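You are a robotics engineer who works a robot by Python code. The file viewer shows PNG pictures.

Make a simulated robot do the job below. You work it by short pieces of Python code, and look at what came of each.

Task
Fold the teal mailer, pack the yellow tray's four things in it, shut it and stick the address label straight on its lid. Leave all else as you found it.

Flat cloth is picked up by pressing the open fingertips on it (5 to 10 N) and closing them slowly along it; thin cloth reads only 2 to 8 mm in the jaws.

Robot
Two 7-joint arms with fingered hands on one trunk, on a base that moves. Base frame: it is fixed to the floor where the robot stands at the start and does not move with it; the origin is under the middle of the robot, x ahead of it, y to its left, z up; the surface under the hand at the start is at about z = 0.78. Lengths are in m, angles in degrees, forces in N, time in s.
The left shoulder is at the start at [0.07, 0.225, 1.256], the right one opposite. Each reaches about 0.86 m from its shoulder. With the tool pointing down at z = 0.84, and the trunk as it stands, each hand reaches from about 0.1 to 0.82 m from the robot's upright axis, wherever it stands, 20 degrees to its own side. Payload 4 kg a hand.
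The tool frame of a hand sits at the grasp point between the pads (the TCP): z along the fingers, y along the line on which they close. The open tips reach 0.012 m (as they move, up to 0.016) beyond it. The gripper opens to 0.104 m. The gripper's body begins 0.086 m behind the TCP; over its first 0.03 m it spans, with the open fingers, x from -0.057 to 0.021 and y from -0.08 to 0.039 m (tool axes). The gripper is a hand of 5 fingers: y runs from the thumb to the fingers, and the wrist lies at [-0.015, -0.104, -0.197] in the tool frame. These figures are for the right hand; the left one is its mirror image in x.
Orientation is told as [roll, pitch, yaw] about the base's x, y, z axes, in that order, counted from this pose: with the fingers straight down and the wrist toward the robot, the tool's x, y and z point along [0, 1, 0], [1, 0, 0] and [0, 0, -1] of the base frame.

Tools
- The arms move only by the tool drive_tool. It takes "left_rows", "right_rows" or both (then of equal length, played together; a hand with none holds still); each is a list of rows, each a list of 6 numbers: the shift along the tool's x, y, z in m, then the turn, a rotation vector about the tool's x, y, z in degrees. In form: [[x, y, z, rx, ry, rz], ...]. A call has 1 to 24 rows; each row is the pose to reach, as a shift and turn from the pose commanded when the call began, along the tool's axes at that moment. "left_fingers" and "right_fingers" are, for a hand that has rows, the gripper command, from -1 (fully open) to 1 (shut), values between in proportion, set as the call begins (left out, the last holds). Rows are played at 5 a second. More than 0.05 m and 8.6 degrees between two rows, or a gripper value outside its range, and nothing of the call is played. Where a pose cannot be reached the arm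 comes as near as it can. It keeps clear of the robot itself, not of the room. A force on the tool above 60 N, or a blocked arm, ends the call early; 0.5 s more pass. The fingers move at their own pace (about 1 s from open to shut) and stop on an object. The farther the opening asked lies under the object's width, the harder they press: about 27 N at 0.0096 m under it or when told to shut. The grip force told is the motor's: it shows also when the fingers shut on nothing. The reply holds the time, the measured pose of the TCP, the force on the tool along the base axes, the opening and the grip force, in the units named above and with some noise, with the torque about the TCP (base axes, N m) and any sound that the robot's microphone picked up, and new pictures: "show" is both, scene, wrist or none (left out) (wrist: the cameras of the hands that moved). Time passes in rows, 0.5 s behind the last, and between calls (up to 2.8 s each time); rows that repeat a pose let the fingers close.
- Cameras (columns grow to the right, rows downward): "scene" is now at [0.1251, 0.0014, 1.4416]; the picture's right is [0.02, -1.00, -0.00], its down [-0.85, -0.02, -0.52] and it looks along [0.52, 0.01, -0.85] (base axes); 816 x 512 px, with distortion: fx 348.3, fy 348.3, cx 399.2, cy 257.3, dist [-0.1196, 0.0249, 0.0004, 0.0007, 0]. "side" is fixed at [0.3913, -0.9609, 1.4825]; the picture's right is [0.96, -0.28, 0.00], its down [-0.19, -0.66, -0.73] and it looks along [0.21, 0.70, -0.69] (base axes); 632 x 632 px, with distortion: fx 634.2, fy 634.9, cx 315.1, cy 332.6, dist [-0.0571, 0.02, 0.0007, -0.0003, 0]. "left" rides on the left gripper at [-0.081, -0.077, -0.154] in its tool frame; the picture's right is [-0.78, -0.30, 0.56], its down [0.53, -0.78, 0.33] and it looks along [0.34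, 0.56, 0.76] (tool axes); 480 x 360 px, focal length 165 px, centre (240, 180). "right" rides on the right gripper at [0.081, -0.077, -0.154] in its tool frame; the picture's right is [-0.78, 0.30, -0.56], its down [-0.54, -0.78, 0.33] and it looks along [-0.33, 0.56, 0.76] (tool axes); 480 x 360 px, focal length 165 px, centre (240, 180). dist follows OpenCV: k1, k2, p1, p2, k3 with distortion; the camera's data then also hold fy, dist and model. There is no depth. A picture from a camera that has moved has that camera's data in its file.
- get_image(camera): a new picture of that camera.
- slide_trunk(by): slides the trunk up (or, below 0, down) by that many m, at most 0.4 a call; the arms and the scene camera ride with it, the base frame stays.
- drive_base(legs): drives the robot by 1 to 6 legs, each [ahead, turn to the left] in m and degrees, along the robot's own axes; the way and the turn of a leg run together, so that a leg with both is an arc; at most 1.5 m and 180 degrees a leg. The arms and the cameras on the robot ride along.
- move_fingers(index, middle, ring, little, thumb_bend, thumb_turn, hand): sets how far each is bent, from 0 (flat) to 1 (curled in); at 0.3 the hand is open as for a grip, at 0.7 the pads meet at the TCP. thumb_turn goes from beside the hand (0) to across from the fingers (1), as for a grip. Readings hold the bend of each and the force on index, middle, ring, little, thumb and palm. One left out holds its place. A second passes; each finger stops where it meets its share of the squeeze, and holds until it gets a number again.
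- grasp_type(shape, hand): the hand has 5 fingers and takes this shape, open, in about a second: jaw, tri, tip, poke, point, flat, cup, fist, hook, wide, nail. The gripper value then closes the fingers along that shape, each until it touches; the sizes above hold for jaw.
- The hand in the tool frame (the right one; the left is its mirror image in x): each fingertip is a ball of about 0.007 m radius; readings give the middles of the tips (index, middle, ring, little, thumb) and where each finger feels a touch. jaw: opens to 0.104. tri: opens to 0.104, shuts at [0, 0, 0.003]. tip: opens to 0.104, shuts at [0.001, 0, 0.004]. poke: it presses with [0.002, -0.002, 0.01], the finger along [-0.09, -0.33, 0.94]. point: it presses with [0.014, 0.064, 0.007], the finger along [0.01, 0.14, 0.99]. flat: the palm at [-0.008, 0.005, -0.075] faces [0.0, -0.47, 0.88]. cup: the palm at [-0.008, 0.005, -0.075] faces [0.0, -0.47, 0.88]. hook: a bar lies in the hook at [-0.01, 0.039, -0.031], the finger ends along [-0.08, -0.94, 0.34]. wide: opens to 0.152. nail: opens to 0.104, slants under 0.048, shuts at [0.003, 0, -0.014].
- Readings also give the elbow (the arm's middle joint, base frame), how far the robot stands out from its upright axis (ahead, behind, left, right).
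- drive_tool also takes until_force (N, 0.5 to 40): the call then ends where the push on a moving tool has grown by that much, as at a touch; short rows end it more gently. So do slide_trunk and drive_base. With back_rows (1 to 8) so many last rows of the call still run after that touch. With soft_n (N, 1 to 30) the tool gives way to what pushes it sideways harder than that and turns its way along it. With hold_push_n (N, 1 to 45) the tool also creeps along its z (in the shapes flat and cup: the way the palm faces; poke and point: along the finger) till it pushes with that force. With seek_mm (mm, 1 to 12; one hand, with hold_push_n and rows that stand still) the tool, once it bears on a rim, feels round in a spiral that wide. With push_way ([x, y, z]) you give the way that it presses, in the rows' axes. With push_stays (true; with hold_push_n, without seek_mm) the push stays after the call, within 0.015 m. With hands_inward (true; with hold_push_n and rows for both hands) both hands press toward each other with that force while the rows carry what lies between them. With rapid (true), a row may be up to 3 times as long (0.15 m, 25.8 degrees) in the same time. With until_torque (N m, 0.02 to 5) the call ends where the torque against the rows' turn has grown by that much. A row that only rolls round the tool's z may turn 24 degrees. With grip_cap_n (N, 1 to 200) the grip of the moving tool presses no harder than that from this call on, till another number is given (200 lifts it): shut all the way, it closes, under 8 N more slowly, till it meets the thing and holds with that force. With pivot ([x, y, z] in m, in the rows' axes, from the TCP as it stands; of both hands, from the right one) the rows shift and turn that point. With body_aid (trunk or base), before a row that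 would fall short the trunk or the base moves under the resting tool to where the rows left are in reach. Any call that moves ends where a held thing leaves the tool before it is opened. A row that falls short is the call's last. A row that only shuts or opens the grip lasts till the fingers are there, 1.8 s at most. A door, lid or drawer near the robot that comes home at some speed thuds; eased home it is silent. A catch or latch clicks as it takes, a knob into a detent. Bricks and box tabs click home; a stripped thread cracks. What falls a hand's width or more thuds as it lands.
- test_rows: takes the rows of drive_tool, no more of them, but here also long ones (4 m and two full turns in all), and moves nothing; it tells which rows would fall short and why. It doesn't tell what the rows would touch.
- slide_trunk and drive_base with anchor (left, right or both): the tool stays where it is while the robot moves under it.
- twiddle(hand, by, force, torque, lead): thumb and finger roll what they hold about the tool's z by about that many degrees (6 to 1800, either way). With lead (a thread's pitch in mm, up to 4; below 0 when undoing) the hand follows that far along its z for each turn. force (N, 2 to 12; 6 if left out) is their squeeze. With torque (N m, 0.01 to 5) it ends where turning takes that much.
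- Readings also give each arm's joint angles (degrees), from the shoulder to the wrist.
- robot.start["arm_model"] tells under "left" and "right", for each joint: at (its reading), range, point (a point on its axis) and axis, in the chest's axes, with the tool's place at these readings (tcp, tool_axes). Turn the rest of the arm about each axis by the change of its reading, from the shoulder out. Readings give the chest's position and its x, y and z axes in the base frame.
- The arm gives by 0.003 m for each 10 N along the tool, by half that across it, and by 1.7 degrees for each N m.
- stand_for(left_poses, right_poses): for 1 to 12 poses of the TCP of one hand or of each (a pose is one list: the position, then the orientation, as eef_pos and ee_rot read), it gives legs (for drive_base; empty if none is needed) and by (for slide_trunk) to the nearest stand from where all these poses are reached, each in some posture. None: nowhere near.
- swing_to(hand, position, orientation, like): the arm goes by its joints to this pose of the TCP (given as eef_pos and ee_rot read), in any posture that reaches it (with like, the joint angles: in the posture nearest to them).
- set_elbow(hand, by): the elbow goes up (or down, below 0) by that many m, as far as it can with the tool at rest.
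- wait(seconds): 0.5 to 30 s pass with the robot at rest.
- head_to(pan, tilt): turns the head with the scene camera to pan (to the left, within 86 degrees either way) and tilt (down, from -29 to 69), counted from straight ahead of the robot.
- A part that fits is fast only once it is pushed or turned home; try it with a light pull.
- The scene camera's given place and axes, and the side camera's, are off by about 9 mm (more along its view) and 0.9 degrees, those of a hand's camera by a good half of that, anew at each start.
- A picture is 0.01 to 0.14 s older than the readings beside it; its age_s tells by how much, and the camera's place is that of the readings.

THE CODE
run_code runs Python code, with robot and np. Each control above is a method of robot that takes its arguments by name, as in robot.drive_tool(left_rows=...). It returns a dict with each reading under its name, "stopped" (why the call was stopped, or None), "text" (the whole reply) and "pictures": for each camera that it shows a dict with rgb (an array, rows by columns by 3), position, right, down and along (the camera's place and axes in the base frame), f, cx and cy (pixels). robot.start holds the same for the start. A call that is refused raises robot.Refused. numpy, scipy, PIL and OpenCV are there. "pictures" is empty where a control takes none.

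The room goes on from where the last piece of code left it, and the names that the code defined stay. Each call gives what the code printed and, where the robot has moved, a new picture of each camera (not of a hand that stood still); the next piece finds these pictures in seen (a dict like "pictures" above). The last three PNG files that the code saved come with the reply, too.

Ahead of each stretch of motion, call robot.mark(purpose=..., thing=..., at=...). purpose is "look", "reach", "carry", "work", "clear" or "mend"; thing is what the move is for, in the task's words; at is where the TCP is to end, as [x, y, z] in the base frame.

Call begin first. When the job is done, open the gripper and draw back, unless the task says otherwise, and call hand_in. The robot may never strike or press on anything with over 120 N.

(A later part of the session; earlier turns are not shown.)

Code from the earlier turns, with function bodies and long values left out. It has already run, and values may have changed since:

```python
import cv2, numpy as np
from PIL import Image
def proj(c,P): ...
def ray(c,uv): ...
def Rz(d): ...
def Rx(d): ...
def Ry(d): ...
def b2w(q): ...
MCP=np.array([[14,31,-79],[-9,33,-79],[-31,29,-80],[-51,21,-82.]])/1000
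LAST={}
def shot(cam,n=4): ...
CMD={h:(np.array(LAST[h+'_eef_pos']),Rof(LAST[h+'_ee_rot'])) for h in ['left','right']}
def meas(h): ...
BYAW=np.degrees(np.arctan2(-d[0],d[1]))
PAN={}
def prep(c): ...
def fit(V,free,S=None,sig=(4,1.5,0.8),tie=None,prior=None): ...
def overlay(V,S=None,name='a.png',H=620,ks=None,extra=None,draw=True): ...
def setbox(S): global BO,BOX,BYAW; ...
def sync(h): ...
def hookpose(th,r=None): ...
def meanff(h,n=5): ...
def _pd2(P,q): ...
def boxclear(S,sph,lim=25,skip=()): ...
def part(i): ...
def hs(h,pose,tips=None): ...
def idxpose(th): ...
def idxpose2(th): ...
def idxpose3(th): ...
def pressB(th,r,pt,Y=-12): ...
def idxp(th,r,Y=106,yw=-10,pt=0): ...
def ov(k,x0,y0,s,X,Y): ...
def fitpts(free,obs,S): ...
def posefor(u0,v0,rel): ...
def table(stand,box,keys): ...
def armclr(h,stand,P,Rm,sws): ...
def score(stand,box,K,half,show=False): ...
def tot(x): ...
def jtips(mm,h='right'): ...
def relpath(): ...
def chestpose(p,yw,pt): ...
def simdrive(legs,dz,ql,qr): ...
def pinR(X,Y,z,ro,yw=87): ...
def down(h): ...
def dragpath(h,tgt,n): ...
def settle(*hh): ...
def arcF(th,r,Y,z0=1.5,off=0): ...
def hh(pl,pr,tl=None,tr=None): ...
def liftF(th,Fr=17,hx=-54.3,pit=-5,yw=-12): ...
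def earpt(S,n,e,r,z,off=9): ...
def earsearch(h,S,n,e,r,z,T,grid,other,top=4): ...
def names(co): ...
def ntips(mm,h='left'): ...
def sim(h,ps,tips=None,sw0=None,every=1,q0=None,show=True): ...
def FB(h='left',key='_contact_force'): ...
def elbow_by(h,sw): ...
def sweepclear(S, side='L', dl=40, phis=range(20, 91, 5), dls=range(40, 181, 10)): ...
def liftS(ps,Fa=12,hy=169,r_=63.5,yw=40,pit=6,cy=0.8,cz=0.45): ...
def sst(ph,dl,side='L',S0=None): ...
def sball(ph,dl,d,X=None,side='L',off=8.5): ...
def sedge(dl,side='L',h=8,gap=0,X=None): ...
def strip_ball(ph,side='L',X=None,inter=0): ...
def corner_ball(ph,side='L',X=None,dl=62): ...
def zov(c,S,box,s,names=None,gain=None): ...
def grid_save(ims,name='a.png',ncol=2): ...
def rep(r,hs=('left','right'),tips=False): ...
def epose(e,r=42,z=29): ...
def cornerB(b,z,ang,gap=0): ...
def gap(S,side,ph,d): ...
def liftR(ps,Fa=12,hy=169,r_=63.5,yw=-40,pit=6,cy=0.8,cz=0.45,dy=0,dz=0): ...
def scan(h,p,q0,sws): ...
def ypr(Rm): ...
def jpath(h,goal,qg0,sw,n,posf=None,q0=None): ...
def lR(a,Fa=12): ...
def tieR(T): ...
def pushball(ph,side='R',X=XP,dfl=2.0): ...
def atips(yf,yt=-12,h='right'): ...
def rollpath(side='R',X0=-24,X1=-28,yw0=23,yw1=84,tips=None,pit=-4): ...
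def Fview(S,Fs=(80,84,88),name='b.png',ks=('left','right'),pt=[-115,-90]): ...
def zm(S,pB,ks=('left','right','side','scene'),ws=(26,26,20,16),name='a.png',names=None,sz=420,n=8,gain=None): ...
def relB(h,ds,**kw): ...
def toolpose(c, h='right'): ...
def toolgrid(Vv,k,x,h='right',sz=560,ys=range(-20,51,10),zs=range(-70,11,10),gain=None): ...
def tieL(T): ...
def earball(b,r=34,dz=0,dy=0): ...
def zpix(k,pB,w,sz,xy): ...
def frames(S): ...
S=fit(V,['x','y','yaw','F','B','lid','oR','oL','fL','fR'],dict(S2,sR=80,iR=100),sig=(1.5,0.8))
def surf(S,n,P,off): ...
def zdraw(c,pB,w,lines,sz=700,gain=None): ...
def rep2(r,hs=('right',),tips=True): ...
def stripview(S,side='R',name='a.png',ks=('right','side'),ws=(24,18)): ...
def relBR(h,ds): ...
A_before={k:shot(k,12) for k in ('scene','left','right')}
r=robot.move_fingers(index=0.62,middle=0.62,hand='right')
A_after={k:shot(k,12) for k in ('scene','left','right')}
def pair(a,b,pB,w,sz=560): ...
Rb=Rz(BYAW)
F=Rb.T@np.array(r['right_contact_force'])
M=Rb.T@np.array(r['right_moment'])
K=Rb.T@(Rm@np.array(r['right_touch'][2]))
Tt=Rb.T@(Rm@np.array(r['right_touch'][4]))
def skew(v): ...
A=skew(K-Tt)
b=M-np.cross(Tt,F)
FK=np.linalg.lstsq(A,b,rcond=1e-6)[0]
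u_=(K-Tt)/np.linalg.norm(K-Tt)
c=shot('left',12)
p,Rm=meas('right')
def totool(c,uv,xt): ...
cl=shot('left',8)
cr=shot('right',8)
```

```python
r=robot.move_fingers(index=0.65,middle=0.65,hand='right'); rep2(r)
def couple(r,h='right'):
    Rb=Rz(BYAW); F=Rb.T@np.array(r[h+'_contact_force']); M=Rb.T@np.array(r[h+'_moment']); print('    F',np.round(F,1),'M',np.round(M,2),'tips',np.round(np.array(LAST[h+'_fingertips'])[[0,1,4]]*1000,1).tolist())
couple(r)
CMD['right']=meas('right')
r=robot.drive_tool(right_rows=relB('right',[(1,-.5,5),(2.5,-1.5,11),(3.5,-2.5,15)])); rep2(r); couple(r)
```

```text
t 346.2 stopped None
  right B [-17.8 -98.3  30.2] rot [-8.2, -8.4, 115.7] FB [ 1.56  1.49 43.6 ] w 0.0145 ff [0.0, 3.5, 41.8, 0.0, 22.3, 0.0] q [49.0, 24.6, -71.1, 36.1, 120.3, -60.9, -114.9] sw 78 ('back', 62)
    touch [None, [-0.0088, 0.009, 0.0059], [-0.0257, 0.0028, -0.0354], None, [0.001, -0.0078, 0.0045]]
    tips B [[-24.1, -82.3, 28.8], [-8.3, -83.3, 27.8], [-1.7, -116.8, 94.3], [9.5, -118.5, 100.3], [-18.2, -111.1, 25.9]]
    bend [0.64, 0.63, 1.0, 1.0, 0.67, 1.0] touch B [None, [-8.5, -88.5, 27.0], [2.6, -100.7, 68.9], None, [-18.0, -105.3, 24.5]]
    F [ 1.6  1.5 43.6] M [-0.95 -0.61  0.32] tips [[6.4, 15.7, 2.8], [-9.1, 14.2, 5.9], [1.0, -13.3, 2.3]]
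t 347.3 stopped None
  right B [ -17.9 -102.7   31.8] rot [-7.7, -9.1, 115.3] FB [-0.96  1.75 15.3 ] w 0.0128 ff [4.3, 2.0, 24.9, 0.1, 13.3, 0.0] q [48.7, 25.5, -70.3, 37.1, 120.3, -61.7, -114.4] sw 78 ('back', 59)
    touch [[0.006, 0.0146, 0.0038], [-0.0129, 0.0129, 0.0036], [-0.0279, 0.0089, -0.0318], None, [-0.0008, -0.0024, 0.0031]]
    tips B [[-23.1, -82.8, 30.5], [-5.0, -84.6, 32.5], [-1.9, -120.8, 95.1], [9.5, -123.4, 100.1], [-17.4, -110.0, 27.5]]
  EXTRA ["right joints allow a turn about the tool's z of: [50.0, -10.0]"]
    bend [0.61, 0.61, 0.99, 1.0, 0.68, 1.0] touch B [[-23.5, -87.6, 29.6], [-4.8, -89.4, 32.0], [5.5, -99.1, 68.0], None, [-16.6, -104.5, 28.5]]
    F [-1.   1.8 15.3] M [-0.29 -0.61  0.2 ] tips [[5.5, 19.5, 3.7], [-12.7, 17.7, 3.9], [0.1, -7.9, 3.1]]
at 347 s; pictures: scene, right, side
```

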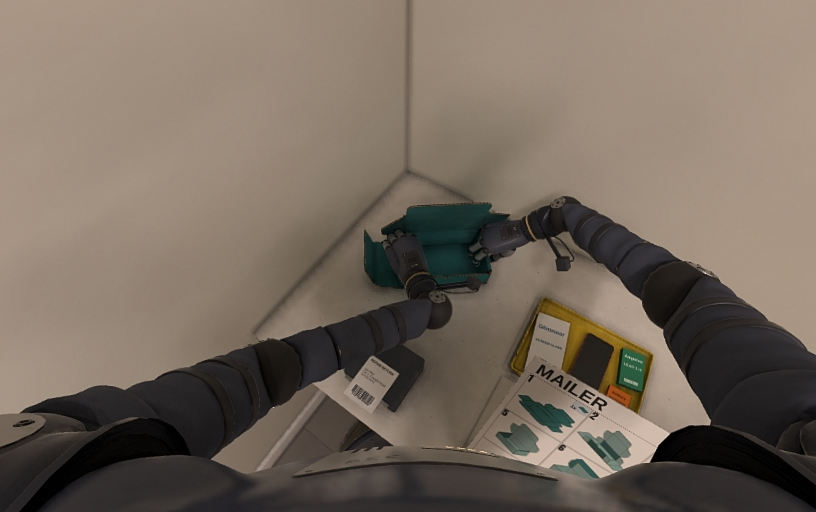

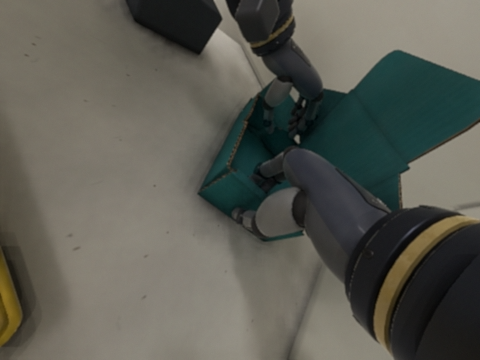

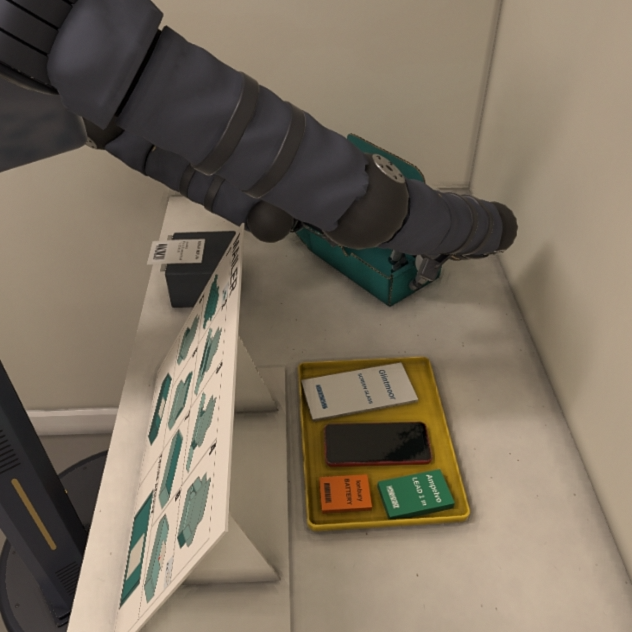

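```python
r=robot.move_fingers(index=0.69,middle=0.69,thumb_bend=0.73,hand='right'); rep2(r); couple(r)
```

```text
t 348.2 stopped None
  right B [ -19.2 -101.2   31.8] rot [-7.1, -9.5, 115.1] FB [ 1.09  3.13 15.4 ] w 0.0128 ff [4.2, 4.5, 10.6, 0.0, 8.4, 0.0] q [48.8, 25.0, -70.1, 36.0, 120.7, -62.4, -114.4] sw 78 ('back', 58)
    touch [[0.0071, 0.0118, 0.0062], [-0.0105, 0.0113, 0.0062], [-0.0282, 0.0055, -0.0348], None, [0.0002, -0.0048, 0.0047]]
    tips B [[-24.8, -83.4, 28.9], [-8.0, -84.7, 29.9], [-2.3, -121.9, 96.2], [8.9, -122.5, 99.6], [-18.9, -111.2, 25.9]]
    bend [0.61, 0.62, 1.0, 1.0, 0.7, 1.0] touch B [[-25.6, -88.4, 26.8], [-8.1, -89.1, 28.9], [4.5, -101.8, 70.2], None, [-18.7, -105.1, 26.4]]
    F [ 1.1  3.1 15.4] M [-0.11 -0.24  0.09] tips [[6.1, 17.1, 5.1], [-10.7, 15.8, 5.9], [0.4, -10.9, 4.1]]
at 348 s; pictures: scene, side
```

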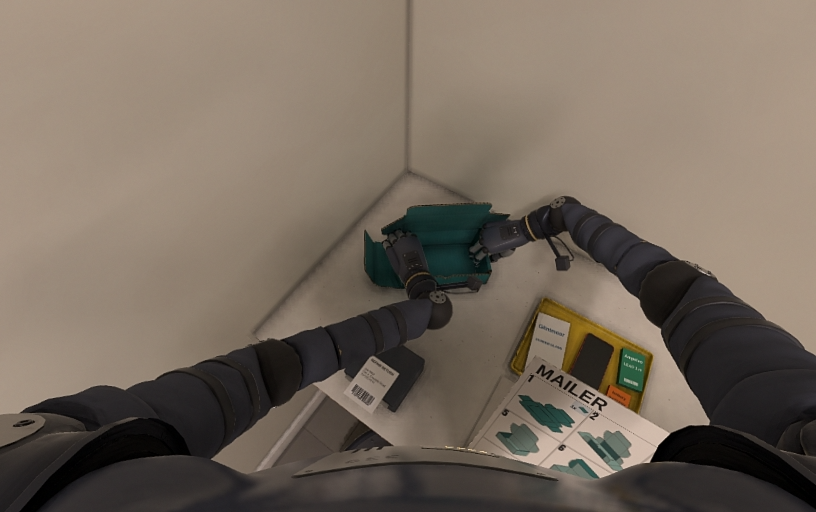

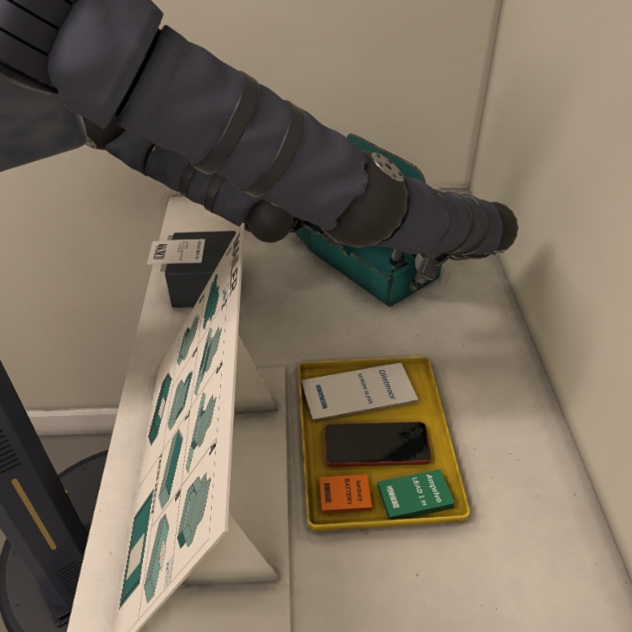

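```python
CMD['right']=meas('right'); print(ypr(CMD['right'][1]))
for a,b in ((12,-4),(12,-7),(12,-10)):
    print(a,b,robot.test_rows(right_rows=relBR('right',[(0,0,3,a,b,0),(-4,0,-18,a,b,0)]))['text'][:200].split('right fingertips')[0])
p,Rm=meas('right'); ps=[(p,Rz(BYAW)@Ry(-8*f)@Rx(12*f)@Rz(-BYAW)@Rm) for f in (0,0.5,1)]
o=sim('right',ps)
for P in ps: print(ypr(P[1]),boxclear(dict(S,sR=68,iR=105),hs('right',P),lim=12), hh(meas('left'),P))
```

```text
[90.6 -9.5 -7.1]
12 -4 right hand would fall short: row 2 (row 2: joint 4 at its end (1 is at the shoulder); short by 0.017 m and 0.0 degrees; the last pose is in reach with the trunk moved by -0.1 m; with body_aid the robo
12 -7 right hand would fall short: row 2 (row 2: the arm is stretched; short by 0.005 m and 0.0 degrees; the last pose is in reach with the trunk moved by -0.1 m; with body_aid the robot looks for a place f
12 -10 every row is in reach

   0 [ -19. -101.   32.] e0.000 q [49, 25, -70, 36, 121, -62, -114] sw77 arm ('back', 59) hand ('back', 59)
   1 [ -19. -101.   32.] e0.000 q [46, 25, -65, 33, 125, -65, -124] sw74 arm ('back', 56) hand ('back', 57)
   2 [ -19. -101.   32.] e0.000 q [45, 22, -61, 24, 130, -70, -135] sw71 arm ('back', 53) hand ('back', 54)
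[90.6 -9.5 -7.1] {'lid': (7, 'lit'), 'eBR': (12, 'midtip'), 'eFR': (1, 'thtip'), 'oR': (-1, 'thtip'), 'sR': (2, 'ring'), 'iR': (0, 'midtip'), 'fR': (7, 'lit')} (71, 'cam', 'idx')
[ 91.8 -15.4 -11.3] {'eBR': (12, 'midtip'), 'eFR': (1, 'thtip'), 'oR': (-2, 'thtip'), 'sR': (1, 'ring'), 'iR': (0, 'midtip')} (71, 'cam', 'idx')
[ 93.8 -21.2 -15.8] {'eFR': (0, 'thtip'), 'oR': (-2, 'thtip'), 'sR': (1, 'ring'), 'iR': (0, 'midtip')} (73, 'cam', 'idx')
at 348 s; pictures: scene, side
```

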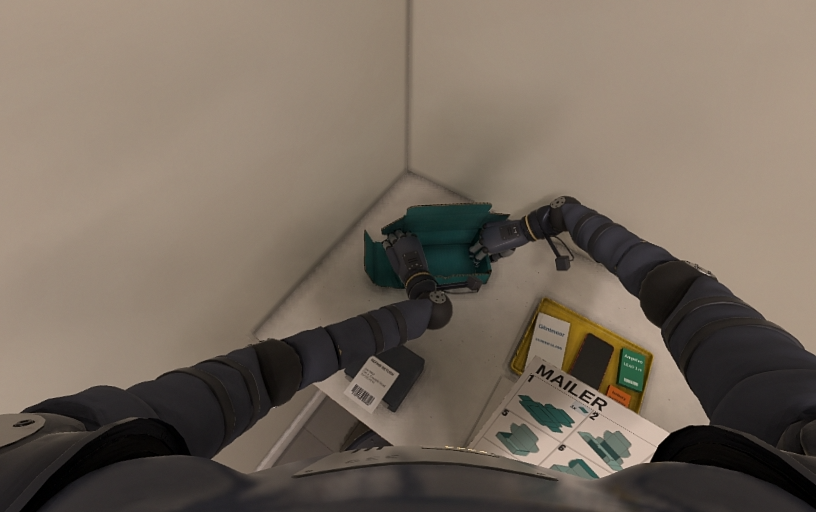

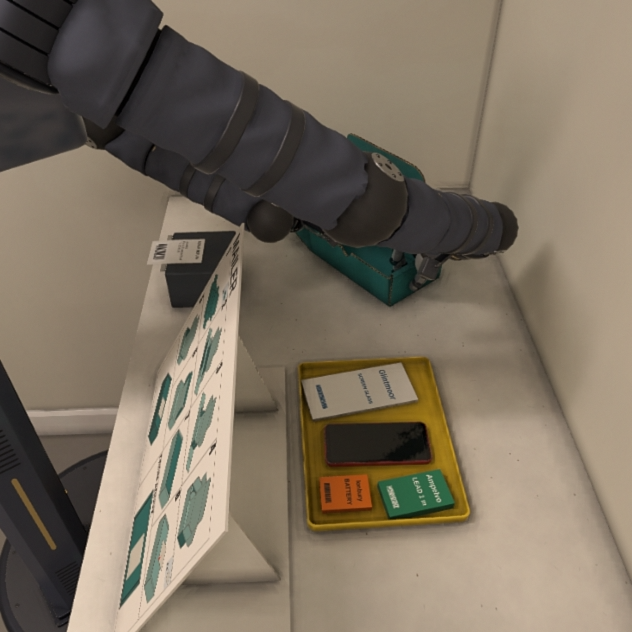

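```python
print(robot.test_rows(right_rows=relBR('right',[(0,0,3,9,-8,0),(-4,-2,-20,9,-8,0)]))['text'][:200].split('right fingertips')[0])
r=robot.drive_tool(right_rows=relBR('right',[(0,0,.5,1.8,-1.6,0),(0,.3,1,4.5,-4,0),(0,.6,1,7.2,-6.4,0),(0,1,.5,9,-8,0)])); rep2(r); couple(r); print(ypr(meas('right')[1]))
```

```text
every row is in reach

t 349.6 stopped None
  right B [ -19.3 -104.9   29.6] rot [-15.0, -18.4, 116.0] FB [ 2.15 -2.52 11.2 ] w 0.0102 ff [3.6, 4.2, 2.8, 0.1, 8.5, 0.0] q [43.5, 25.8, -61.6, 33.7, 127.4, -64.3, -128.5] sw 73 ('back', 60)
    touch [[0.007, 0.0119, 0.005], [-0.0115, 0.0119, 0.0058], [-0.0269, 0.016, -0.0294], None, [-0.0002, -0.0024, 0.0054]]
    tips B [[-24.7, -86.3, 27.9], [-7.2, -87.4, 30.9], [-9.4, -133.9, 88.2], [-0.4, -136.2, 96.3], [-17.4, -111.0, 25.4]]
  EXTRA ["right joints allow a turn about the tool's z of: [100.0, -20.0]"]
    bend [0.6, 0.61, 0.98, 1.0, 0.72, 1.0] touch B [[-25.2, -91.7, 27.1], [-7.1, -92.5, 30.9], [-1.1, -100.4, 68.2], None, [-17.7, -105.5, 23.9]]
    F [ 2.2 -2.5 11.2] M [ 0.09 -0.05 -0.04] tips [[6.6, 17.3, 6.0], [-11.1, 16.8, 7.3], [-1.2, -7.1, 2.5]]
[ 91.5 -18.4 -15. ]
at 350 s; pictures: scene, right, side
```

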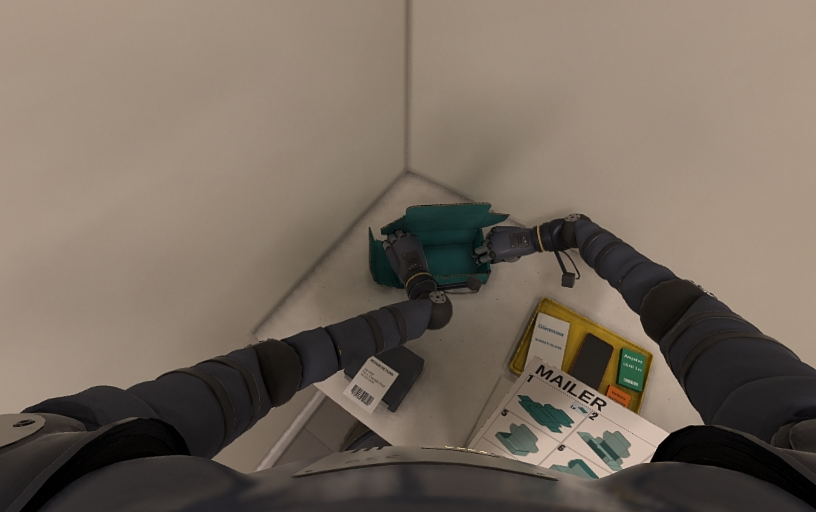

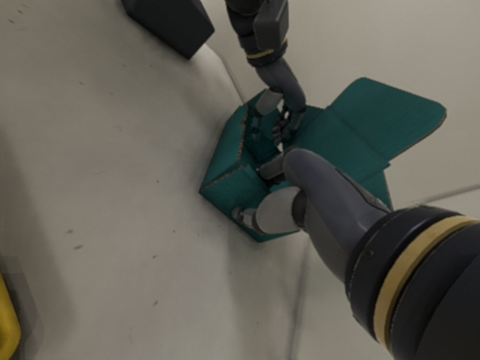

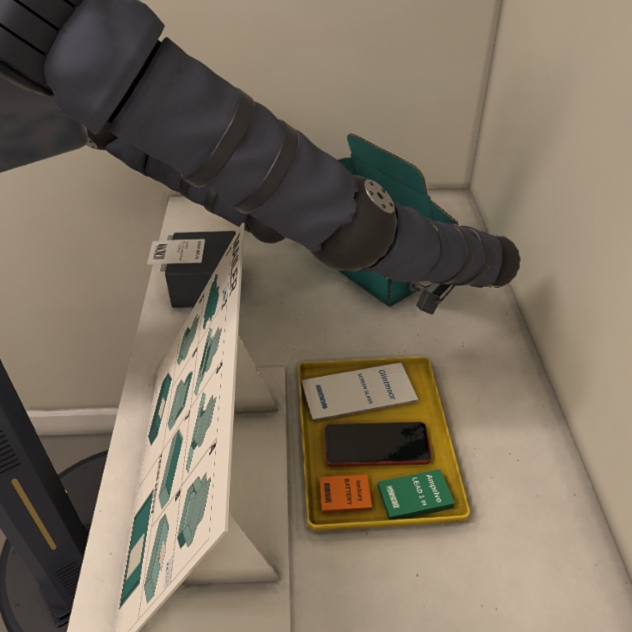

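```python
CMD['right']=meas('right')
pw=list(map(float,CMD['right'][1].T@np.array([0,0,-1.])))
r=robot.drive_tool(right_rows=relB('right',[(-1,1.5,0),(-2.5,2,0),(-3.5,2,0),(-4,2,0),(-4,2,0),(-4,2,0),(-4,2,0),(-4,2,0)]),hold_push_n=42,push_way=pw,push_stays=True); rep2(r,('right','left')); couple(r); print(ypr(meas('right')[1]))
stripview(S,ks=('right','scene'),ws=(24,18))
```

```text
t 351.5 stopped None
  right B [ -18.5 -101.2   28.9] rot [-16.5, -18.7, 117.4] FB [-0.9  -3.43 42.4 ] w 0.0108 ff [3.0, 2.1, 31.4, 0.0, 16.1, 0.1] q [43.8, 24.2, -60.7, 30.8, 127.5, -65.4, -131.3] sw 72 ('back', 61)
    touch [[0.0083, 0.0072, 0.0051], [-0.0112, 0.0076, 0.0042], [-0.0265, 0.0128, -0.0315], None, [0.0012, -0.0077, 0.0056]]
    tips B [[-24.7, -86.6, 25.0], [-7.2, -87.4, 31.0], [-11.4, -131.9, 89.3], [-1.5, -133.6, 96.1], [-17.7, -110.1, 21.2]]
  left B [ 8.  88.2 56.8] rot [0.3, -36.9, 38.4] FB [ 0.28 -2.76  6.4 ] w 0.0317 ff [0.0, 7.2, 0.0, 0.0, 0.0, 0.0] q [27.6, -1.3, -71.5, 56.9, -50.4, -74.1, 106.5] sw 38 ('disp', 53)
    touch [None, [0.0074, 0.0208, 0.0117], None, None, None]
    tips B [[29.2, 87.2, 66.2], [24.9, 104.3, 68.1], [17.8, 118.5, 70.4], [9.3, 131.6, 80.2], [-9.0, 83.9, 39.9]]
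  EXTRA ["right joints allow a turn about the tool's z of: [100.0, -10.0]"]
    bend [0.63, 0.64, 1.0, 1.0, 0.71, 1.0] touch B [[-25.5, -92.4, 24.3], [-7.0, -93.2, 30.5], [-2.1, -100.4, 68.7], None, [-17.8, -106.7, 21.0]]
    bend [0.58, 0.58, 0.59, 0.59, 0.57, 1.0] touch B [None, [29.2, 101.1, 60.0], None, None, None]
    F [-0.9 -3.4 42.4] M [-0.37 -0.39  0.08] tips [[7.6, 12.9, 6.6], [-10.9, 13.2, 5.6], [0.9, -10.9, 4.4]]
[ 92.9 -18.7 -16.5]
at 352 s; pictures: scene, right, side, a.png
```

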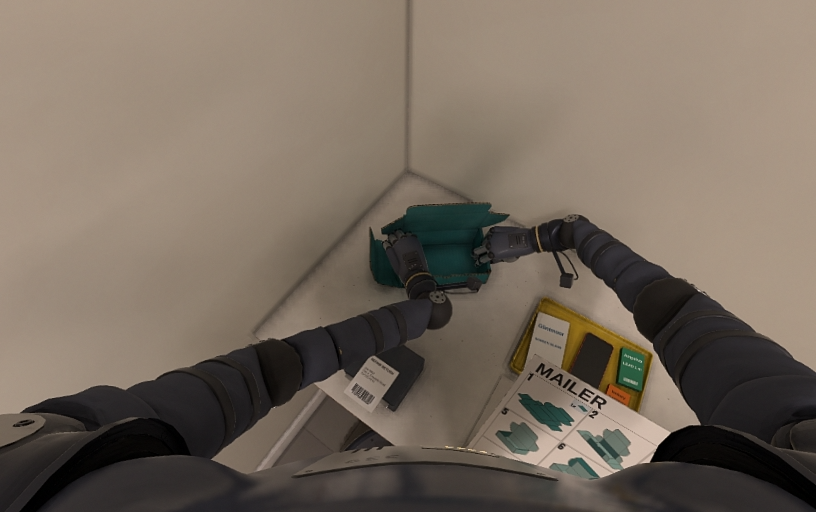

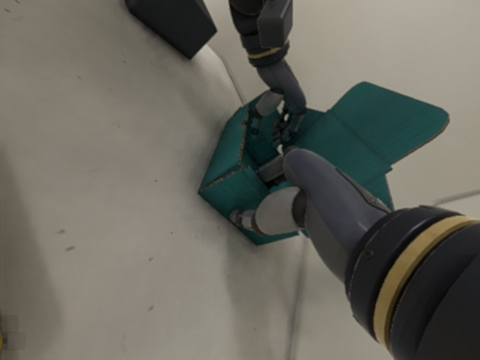

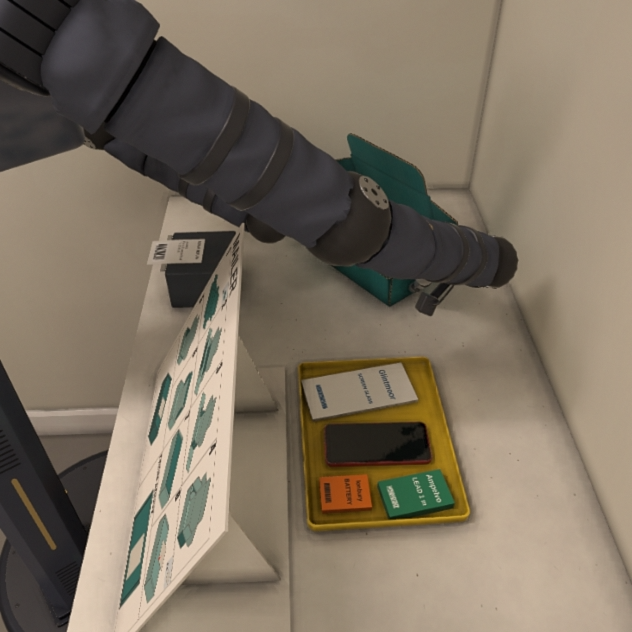

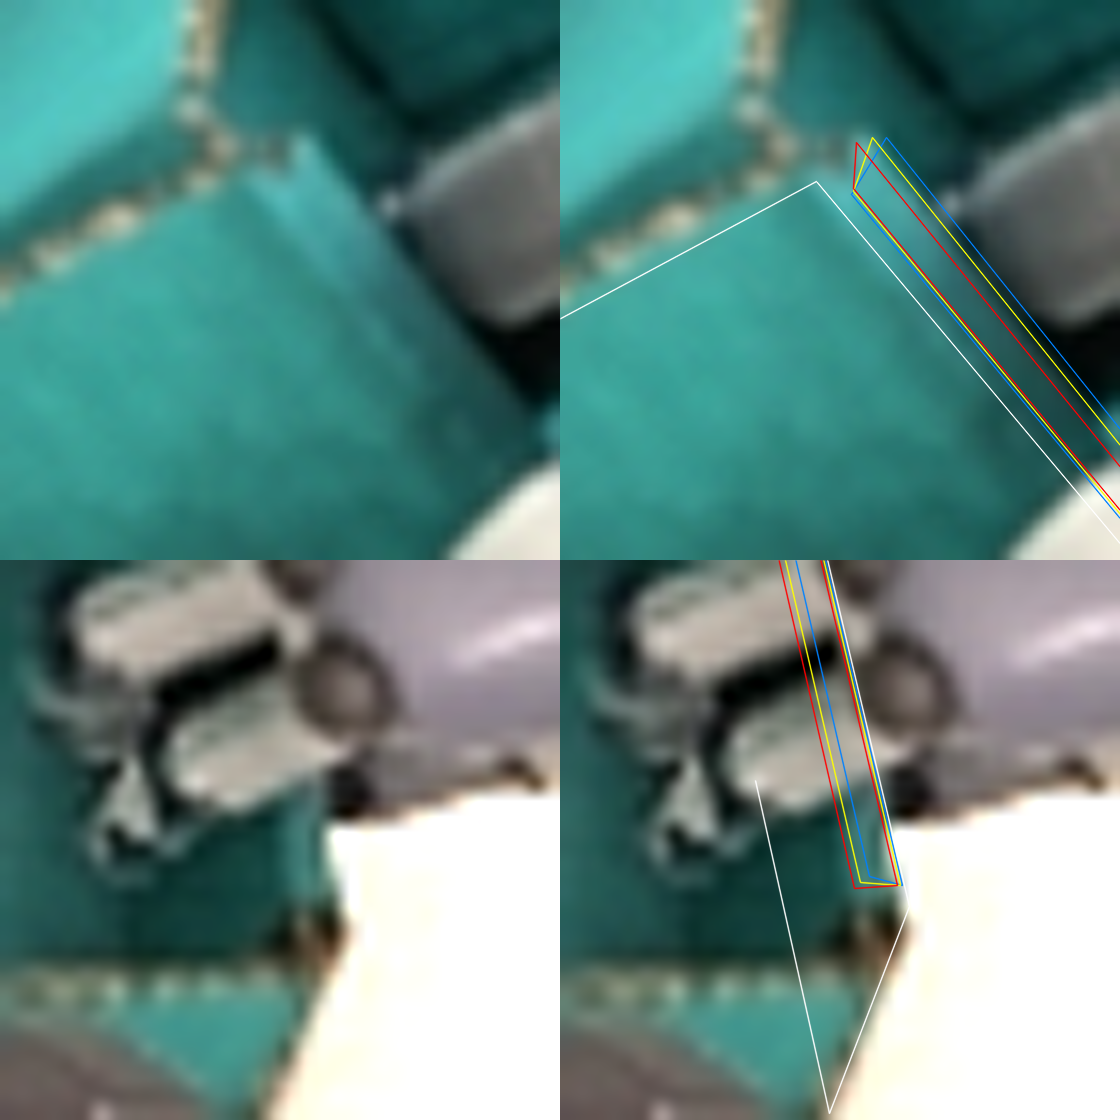

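```python
r=robot.move_fingers(index=0.74,middle=0.74,hand='right'); rep2(r); couple(r)
stripview(S,ks=('right','scene'),ws=(24,18))
```

```text
t 352.4 stopped None
  right B [ -19.  -101.    28.8] rot [-16.4, -19.3, 117.1] FB [-1.12 -2.46 42.  ] w 0.0102 ff [5.5, 7.9, 33.1, 0.0, 15.3, 0.0] q [43.7, 23.9, -60.4, 30.1, 127.9, -66.0, -131.7] sw 71 ('back', 61)
    touch [[0.0068, 0.008, 0.0053], [-0.0121, 0.0081, 0.0034], [-0.0275, 0.0135, -0.0308], None, [0.0002, -0.008, 0.0064]]
    tips B [[-25.2, -86.8, 26.2], [-6.8, -88.5, 31.3], [-11.4, -131.3, 88.9], [-2.0, -134.2, 95.6], [-17.4, -110.7, 20.1]]
    bend [0.63, 0.65, 1.0, 1.0, 0.7, 1.0] touch B [[-24.5, -91.4, 24.8], [-6.8, -92.9, 31.6], [-1.3, -99.8, 68.5], None, [-17.1, -106.5, 20.3]]
    F [-1.1 -2.5 42. ] M [-0.02 -0.26  0.04] tips [[7.4, 12.8, 5.4], [-11.8, 12.1, 5.1], [0.3, -12.0, 5.1]]
at 352 s; pictures: scene, side, a.png
```

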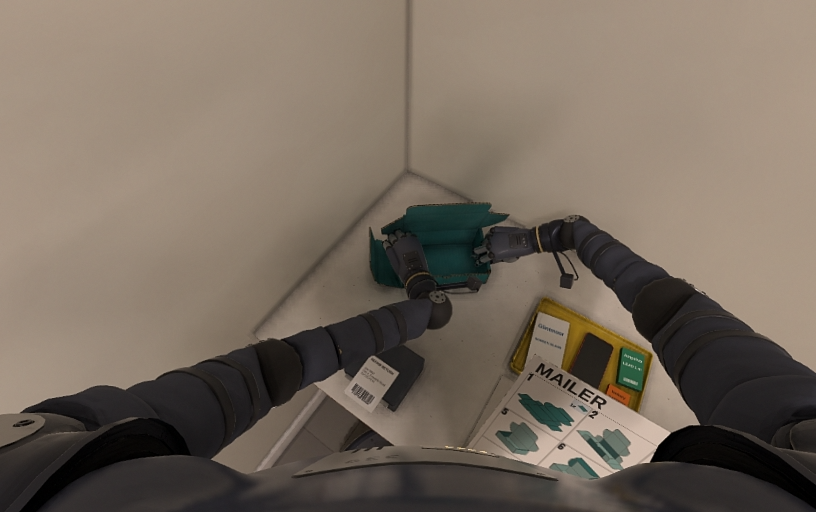

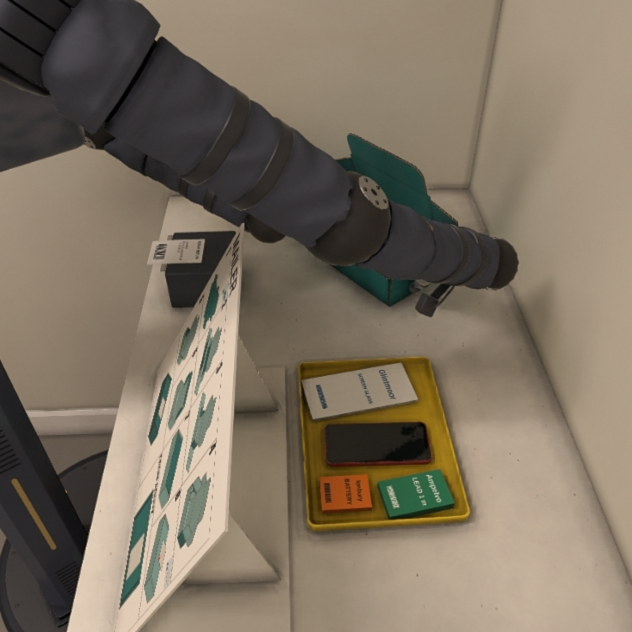

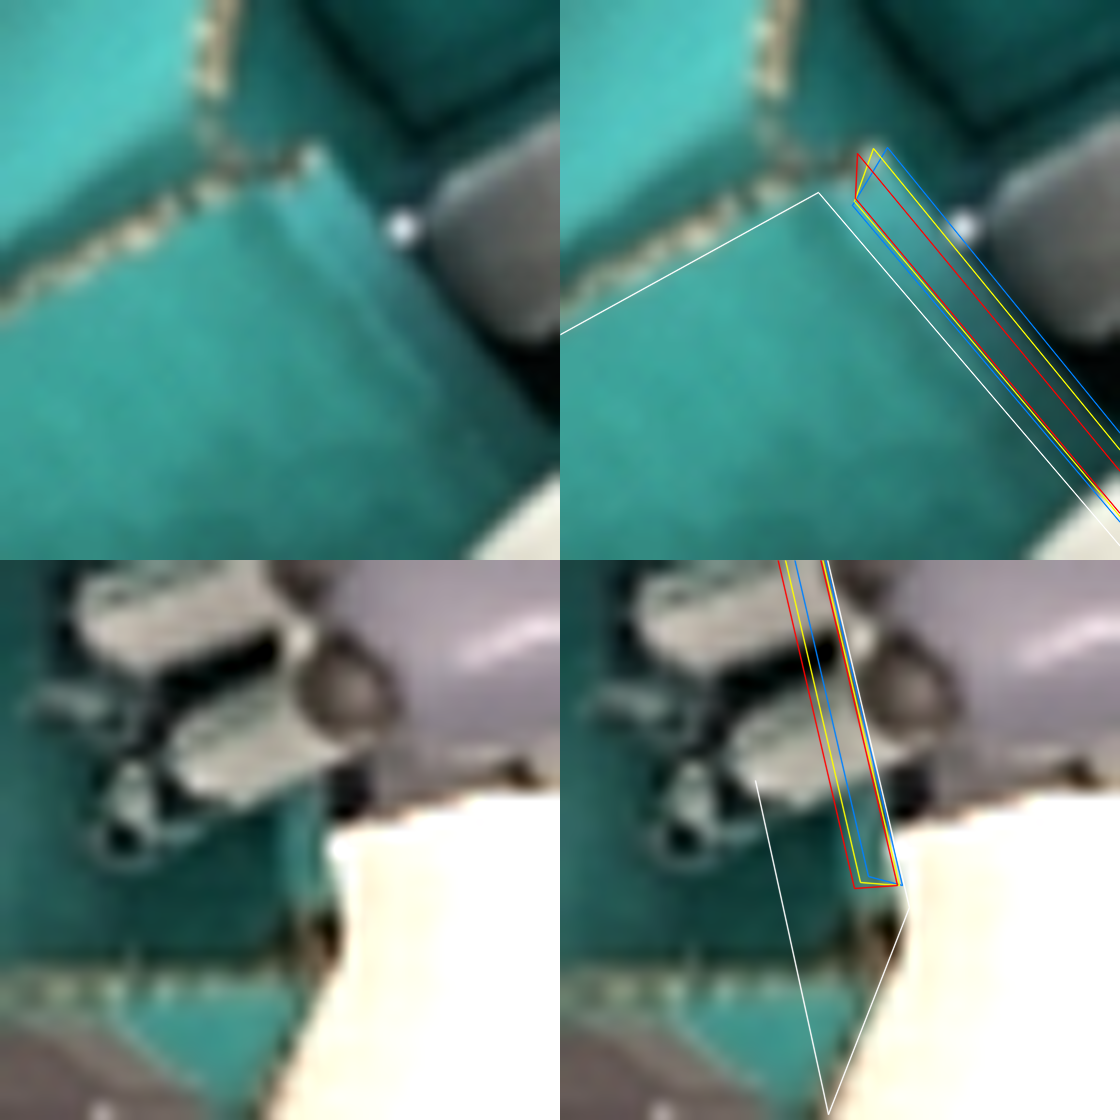

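```python
CMD['right']=meas('right')
r=robot.drive_tool(right_rows=relB('right',[(1,0,4),(2,0,8),(3,0,11),(3,0,11),(3,0,11)])); rep2(r); couple(r)
```

```text
t 353.8 stopped None
  right B [ -18.8 -101.3   29.1] rot [-15.4, -18.9, 116.7] FB [ 1.8  -0.38 20.8 ] w 0.0102 ff [5.1, 8.0, 17.8, 0.0, 12.2, 0.0] q [43.6, 24.7, -60.6, 32.1, 127.1, -65.4, -129.7] sw 72 ('back', 60)
    touch [[0.0073, 0.0086, 0.0042], [-0.0124, 0.0085, 0.004], [-0.0262, 0.0116, -0.031], None, [-0.0002, -0.0074, 0.0059]]
    tips B [[-23.9, -87.4, 25.1], [-6.5, -88.8, 31.3], [-9.4, -131.6, 89.0], [0.5, -134.8, 95.7], [-17.4, -111.0, 20.5]]
  EXTRA ["right joints allow a turn about the tool's z of: [100.0, -10.0]"]
    bend [0.64, 0.65, 1.0, 1.0, 0.7, 1.0] touch B [[-25.1, -91.5, 26.2], [-6.1, -92.6, 31.3], [-1.7, -101.6, 67.7], None, [-16.8, -106.4, 21.4]]
    F [ 1.8 -0.4 20.8] M [-0.03 -0.03 -0.01] tips [[6.6, 12.1, 6.9], [-11.8, 12.1, 5.1], [0.3, -12.0, 5.1]]
at 354 s; pictures: scene, side
```

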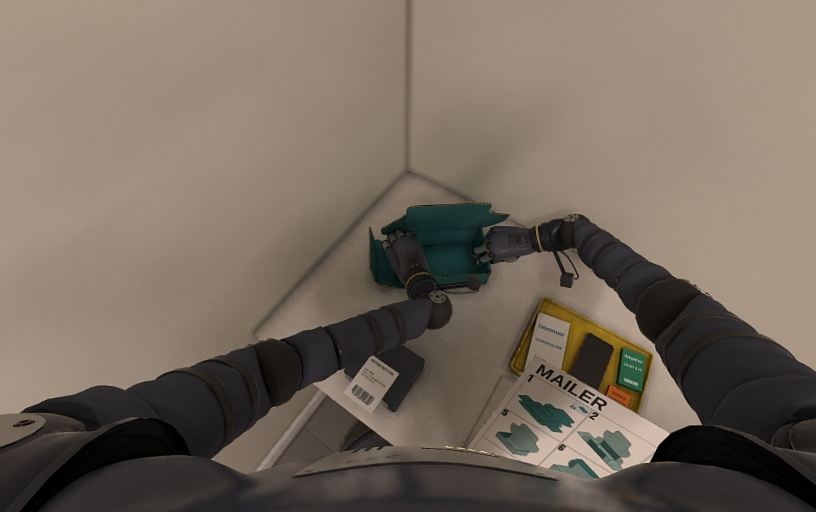

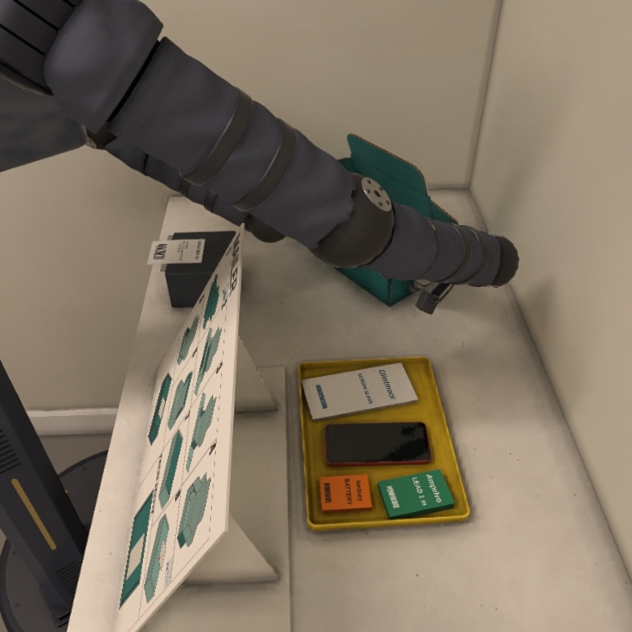

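```python
r=robot.move_fingers(index=0.8,middle=0.8,thumb_bend=0.78,hand='right'); rep2(r); couple(r)
```

```text
t 354.7 stopped None
  right B [ -18.4 -101.5   28.7] rot [-16.1, -18.8, 117.0] FB [ 1.2  -0.99 20.2 ] w 0.0097 ff [5.9, 9.1, 22.8, 0.0, 15.1, 0.0] q [43.3, 24.9, -60.4, 32.5, 127.2, -65.0, -130.3] sw 72 ('back', 61)
    touch [[0.0071, 0.0078, 0.0057], [-0.0095, 0.0072, 0.0034], [-0.0269, 0.0114, -0.0306], None, [0.0017, -0.0066, 0.0054]]
    tips B [[-23.5, -87.5, 24.6], [-7.4, -88.9, 30.6], [-10.7, -130.9, 89.6], [-0.7, -132.5, 96.3], [-16.1, -110.1, 21.8]]
    bend [0.63, 0.65, 1.0, 1.0, 0.69, 1.0] touch B [[-24.1, -92.0, 24.2], [-8.7, -94.1, 30.4], [-1.0, -101.8, 67.3], None, [-18.4, -105.9, 21.2]]
    F [ 1.2 -1.  20.2] M [ 0.04 -0.38 -0.02] tips [[6.6, 12.1, 6.9], [-10.5, 12.1, 5.2], [-0.8, -10.4, 4.1]]
at 355 s; pictures: scene, side
```

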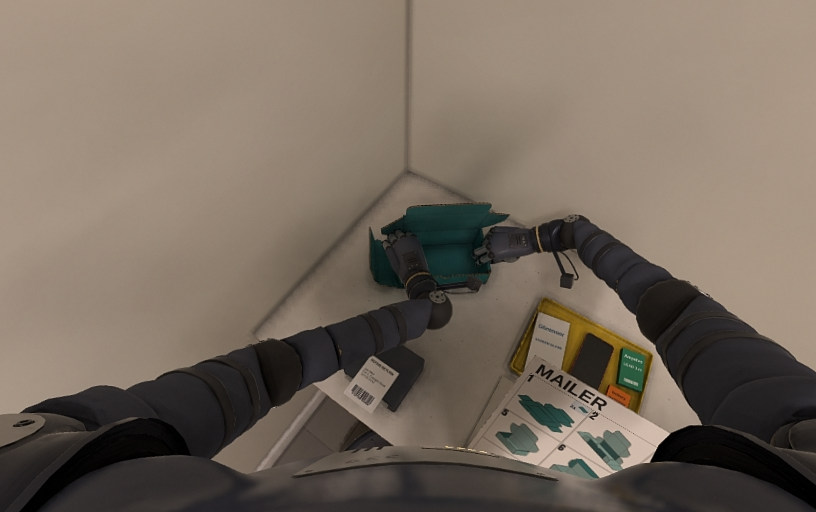

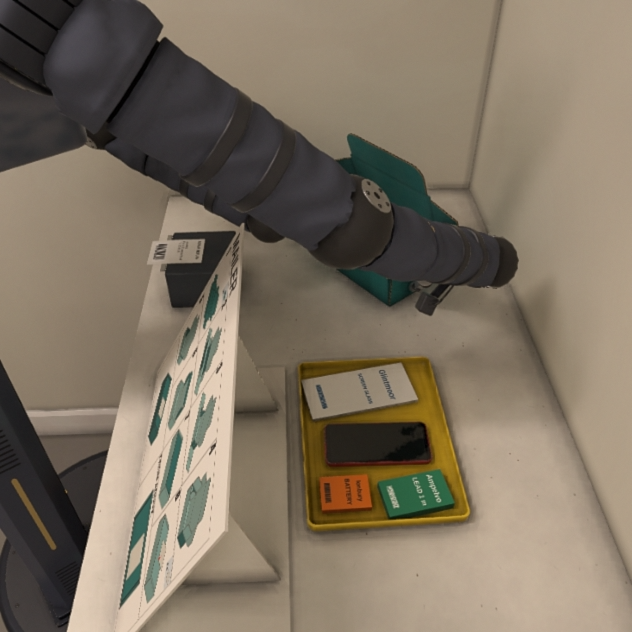

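```python
CMD['right']=meas('right')
pw=list(map(float,CMD['right'][1].T@np.array([0,0,-1.])))
r=robot.drive_tool(right_rows=relB('right',[(-1,.5,0),(-2,1,0),(-3,1,0),(-3,1,0),(-3,1,0),(-3,1,0),(-3,1,0)]),hold_push_n=45,push_way=pw,push_stays=True); rep2(r,('right','left')); couple(r); print(ypr(meas('right')[1]))
stripview(S,ks=('right','scene'),ws=(24,18))
```

```text
t 356.5 stopped None
  right B [-17.4 -99.5  29.2] rot [-17.4, -19.4, 117.6] FB [-2.15 -2.32 45.7 ] w 0.0098 ff [5.3, 8.8, 45.4, 0.0, 17.0, 0.0] q [43.4, 23.7, -59.3, 29.8, 127.5, -66.0, -132.7] sw 70 ('back', 62)
    touch [[0.0065, 0.008, 0.0053], [-0.0102, 0.0072, 0.0038], [-0.0272, 0.0137, -0.0301], None, [0.0012, -0.0068, 0.0049]]
    tips B [[-22.4, -85.5, 25.1], [-6.5, -86.8, 31.5], [-11.9, -130.9, 87.9], [-1.2, -133.0, 96.1], [-16.4, -108.9, 22.8]]
  left B [ 8.8 88.8 57. ] rot [0.2, -36.8, 38.5] FB [ 1.02 -0.9   6.8 ] w 0.0319 ff [0.1, 7.0, 0.1, 0.1, 0.0, 0.0] q [27.6, -1.3, -71.5, 56.8, -50.4, -74.2, 106.5] sw 38 ('disp', 53)
    touch [None, [0.008, 0.0202, 0.0122], None, None, None]
    tips B [[29.9, 87.8, 66.4], [26.9, 104.8, 68.1], [18.5, 119.2, 70.6], [10.0, 132.3, 80.3], [-8.3, 84.5, 40.1]]
  EXTRA ["right joints allow a turn about the tool's z of: [100.0, -10.0]"]
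    bend [0.64, 0.65, 0.99, 1.0, 0.68, 1.0] touch B [[-22.5, -89.9, 25.3], [-6.9, -91.9, 31.0], [-0.5, -97.9, 68.5], None, [-16.8, -104.2, 22.2]]
    bend [0.58, 0.58, 0.59, 0.59, 0.57, 1.0] touch B [None, [29.6, 102.3, 59.4], None, None, None]
    F [-2.2 -2.3 45.7] M [-0.02 -0.74  0.06] tips [[6.6, 12.1, 6.9], [-10.5, 12.1, 5.2], [0.4, -11.1, 2.9]]
[ 93.1 -19.4 -17.4]
at 357 s; pictures: scene, side, a.png
```

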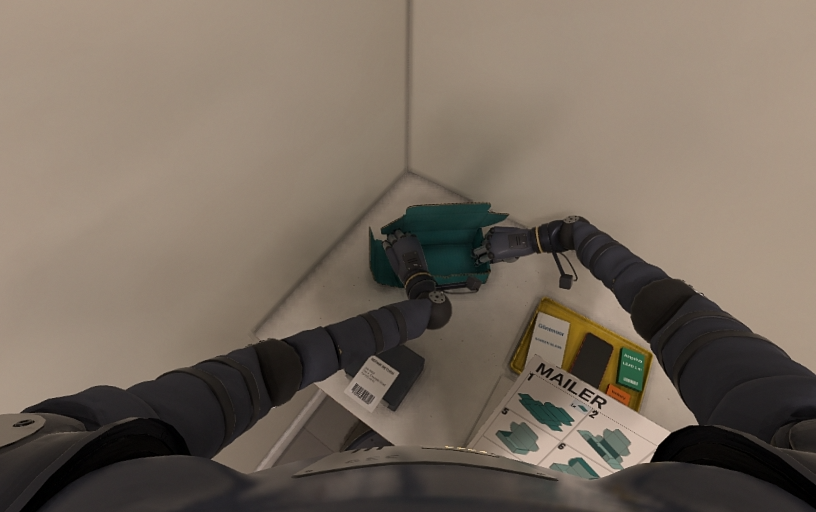

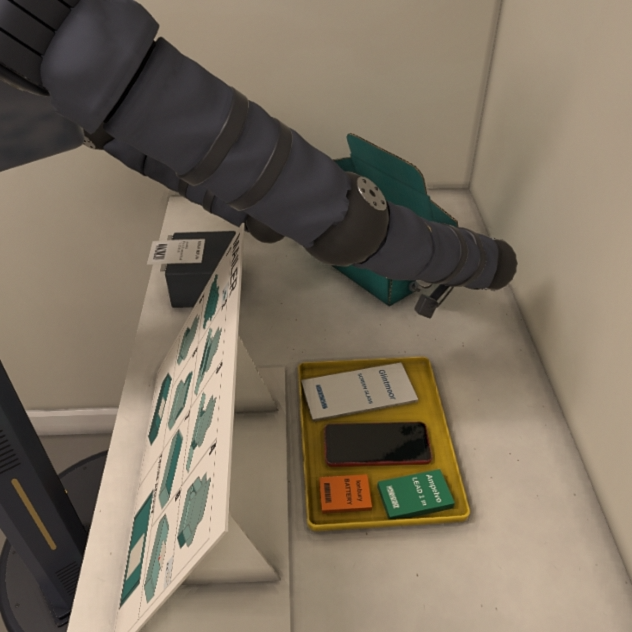

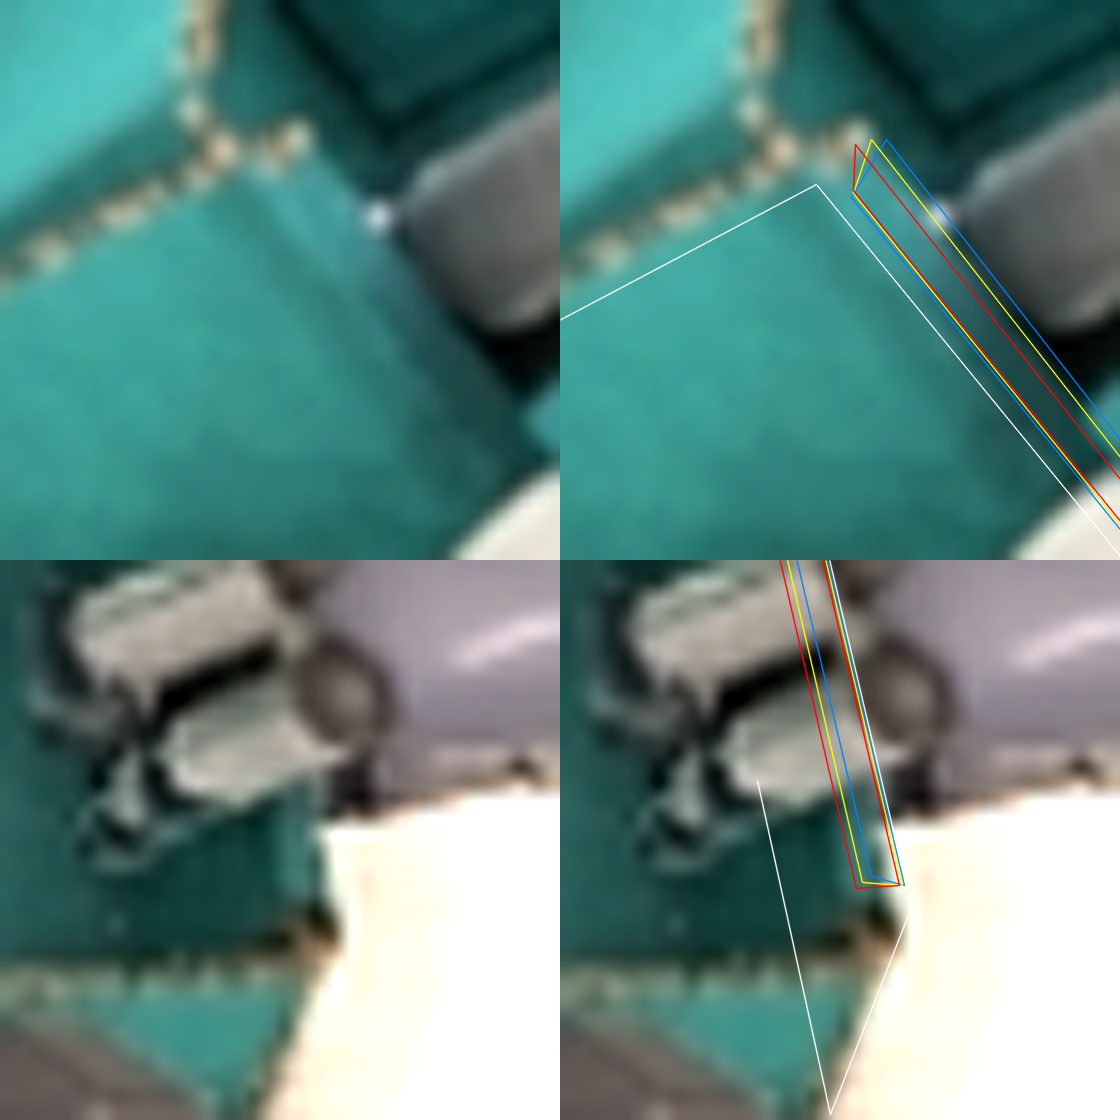

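```python
CMD['right']=meas('right')
r=robot.drive_tool(right_rows=relB('right',[(1.5,-.3,6),(3.5,-.7,13),(5,-1,18),(5.5,-1,21),(5.5,-1,21)])); rep2(r); couple(r)
```

```text
t 358.0 stopped None
  right B [ -18.8 -100.4   29. ] rot [-15.5, -18.5, 116.8] FB [1.77 0.51 3.8 ] w 0.0086 ff [5.1, 8.4, 13.0, 0.1, 10.6, 0.1] q [43.1, 25.2, -59.8, 33.6, 125.8, -64.8, -128.8] sw 71 ('back', 61)
    touch [[0.0065, 0.0073, 0.004], [-0.0098, 0.0076, 0.0042], [-0.0271, 0.0122, -0.031], None, [0.0003, -0.0057, 0.0047]]
    tips B [[-23.9, -86.4, 24.9], [-7.8, -87.7, 30.7], [-10.3, -130.4, 89.7], [0.6, -132.4, 96.8], [-18.1, -109.8, 22.9]]
  EXTRA ["right joints allow a turn about the tool's z of: [100.0, -20.0]"]
    bend [0.64, 0.66, 1.0, 1.0, 0.68, 1.0] touch B [[-24.3, -91.9, 26.0], [-8.5, -92.3, 30.1], [-1.0, -99.8, 68.1], None, [-17.7, -104.3, 22.8]]
    F [1.8 0.5 3.8] M [ 0.04 -0.3  -0.03] tips [[6.6, 12.1, 6.9], [-10.5, 12.1, 5.2], [0.5, -10.9, 2.8]]
at 358 s; pictures: scene, side
```

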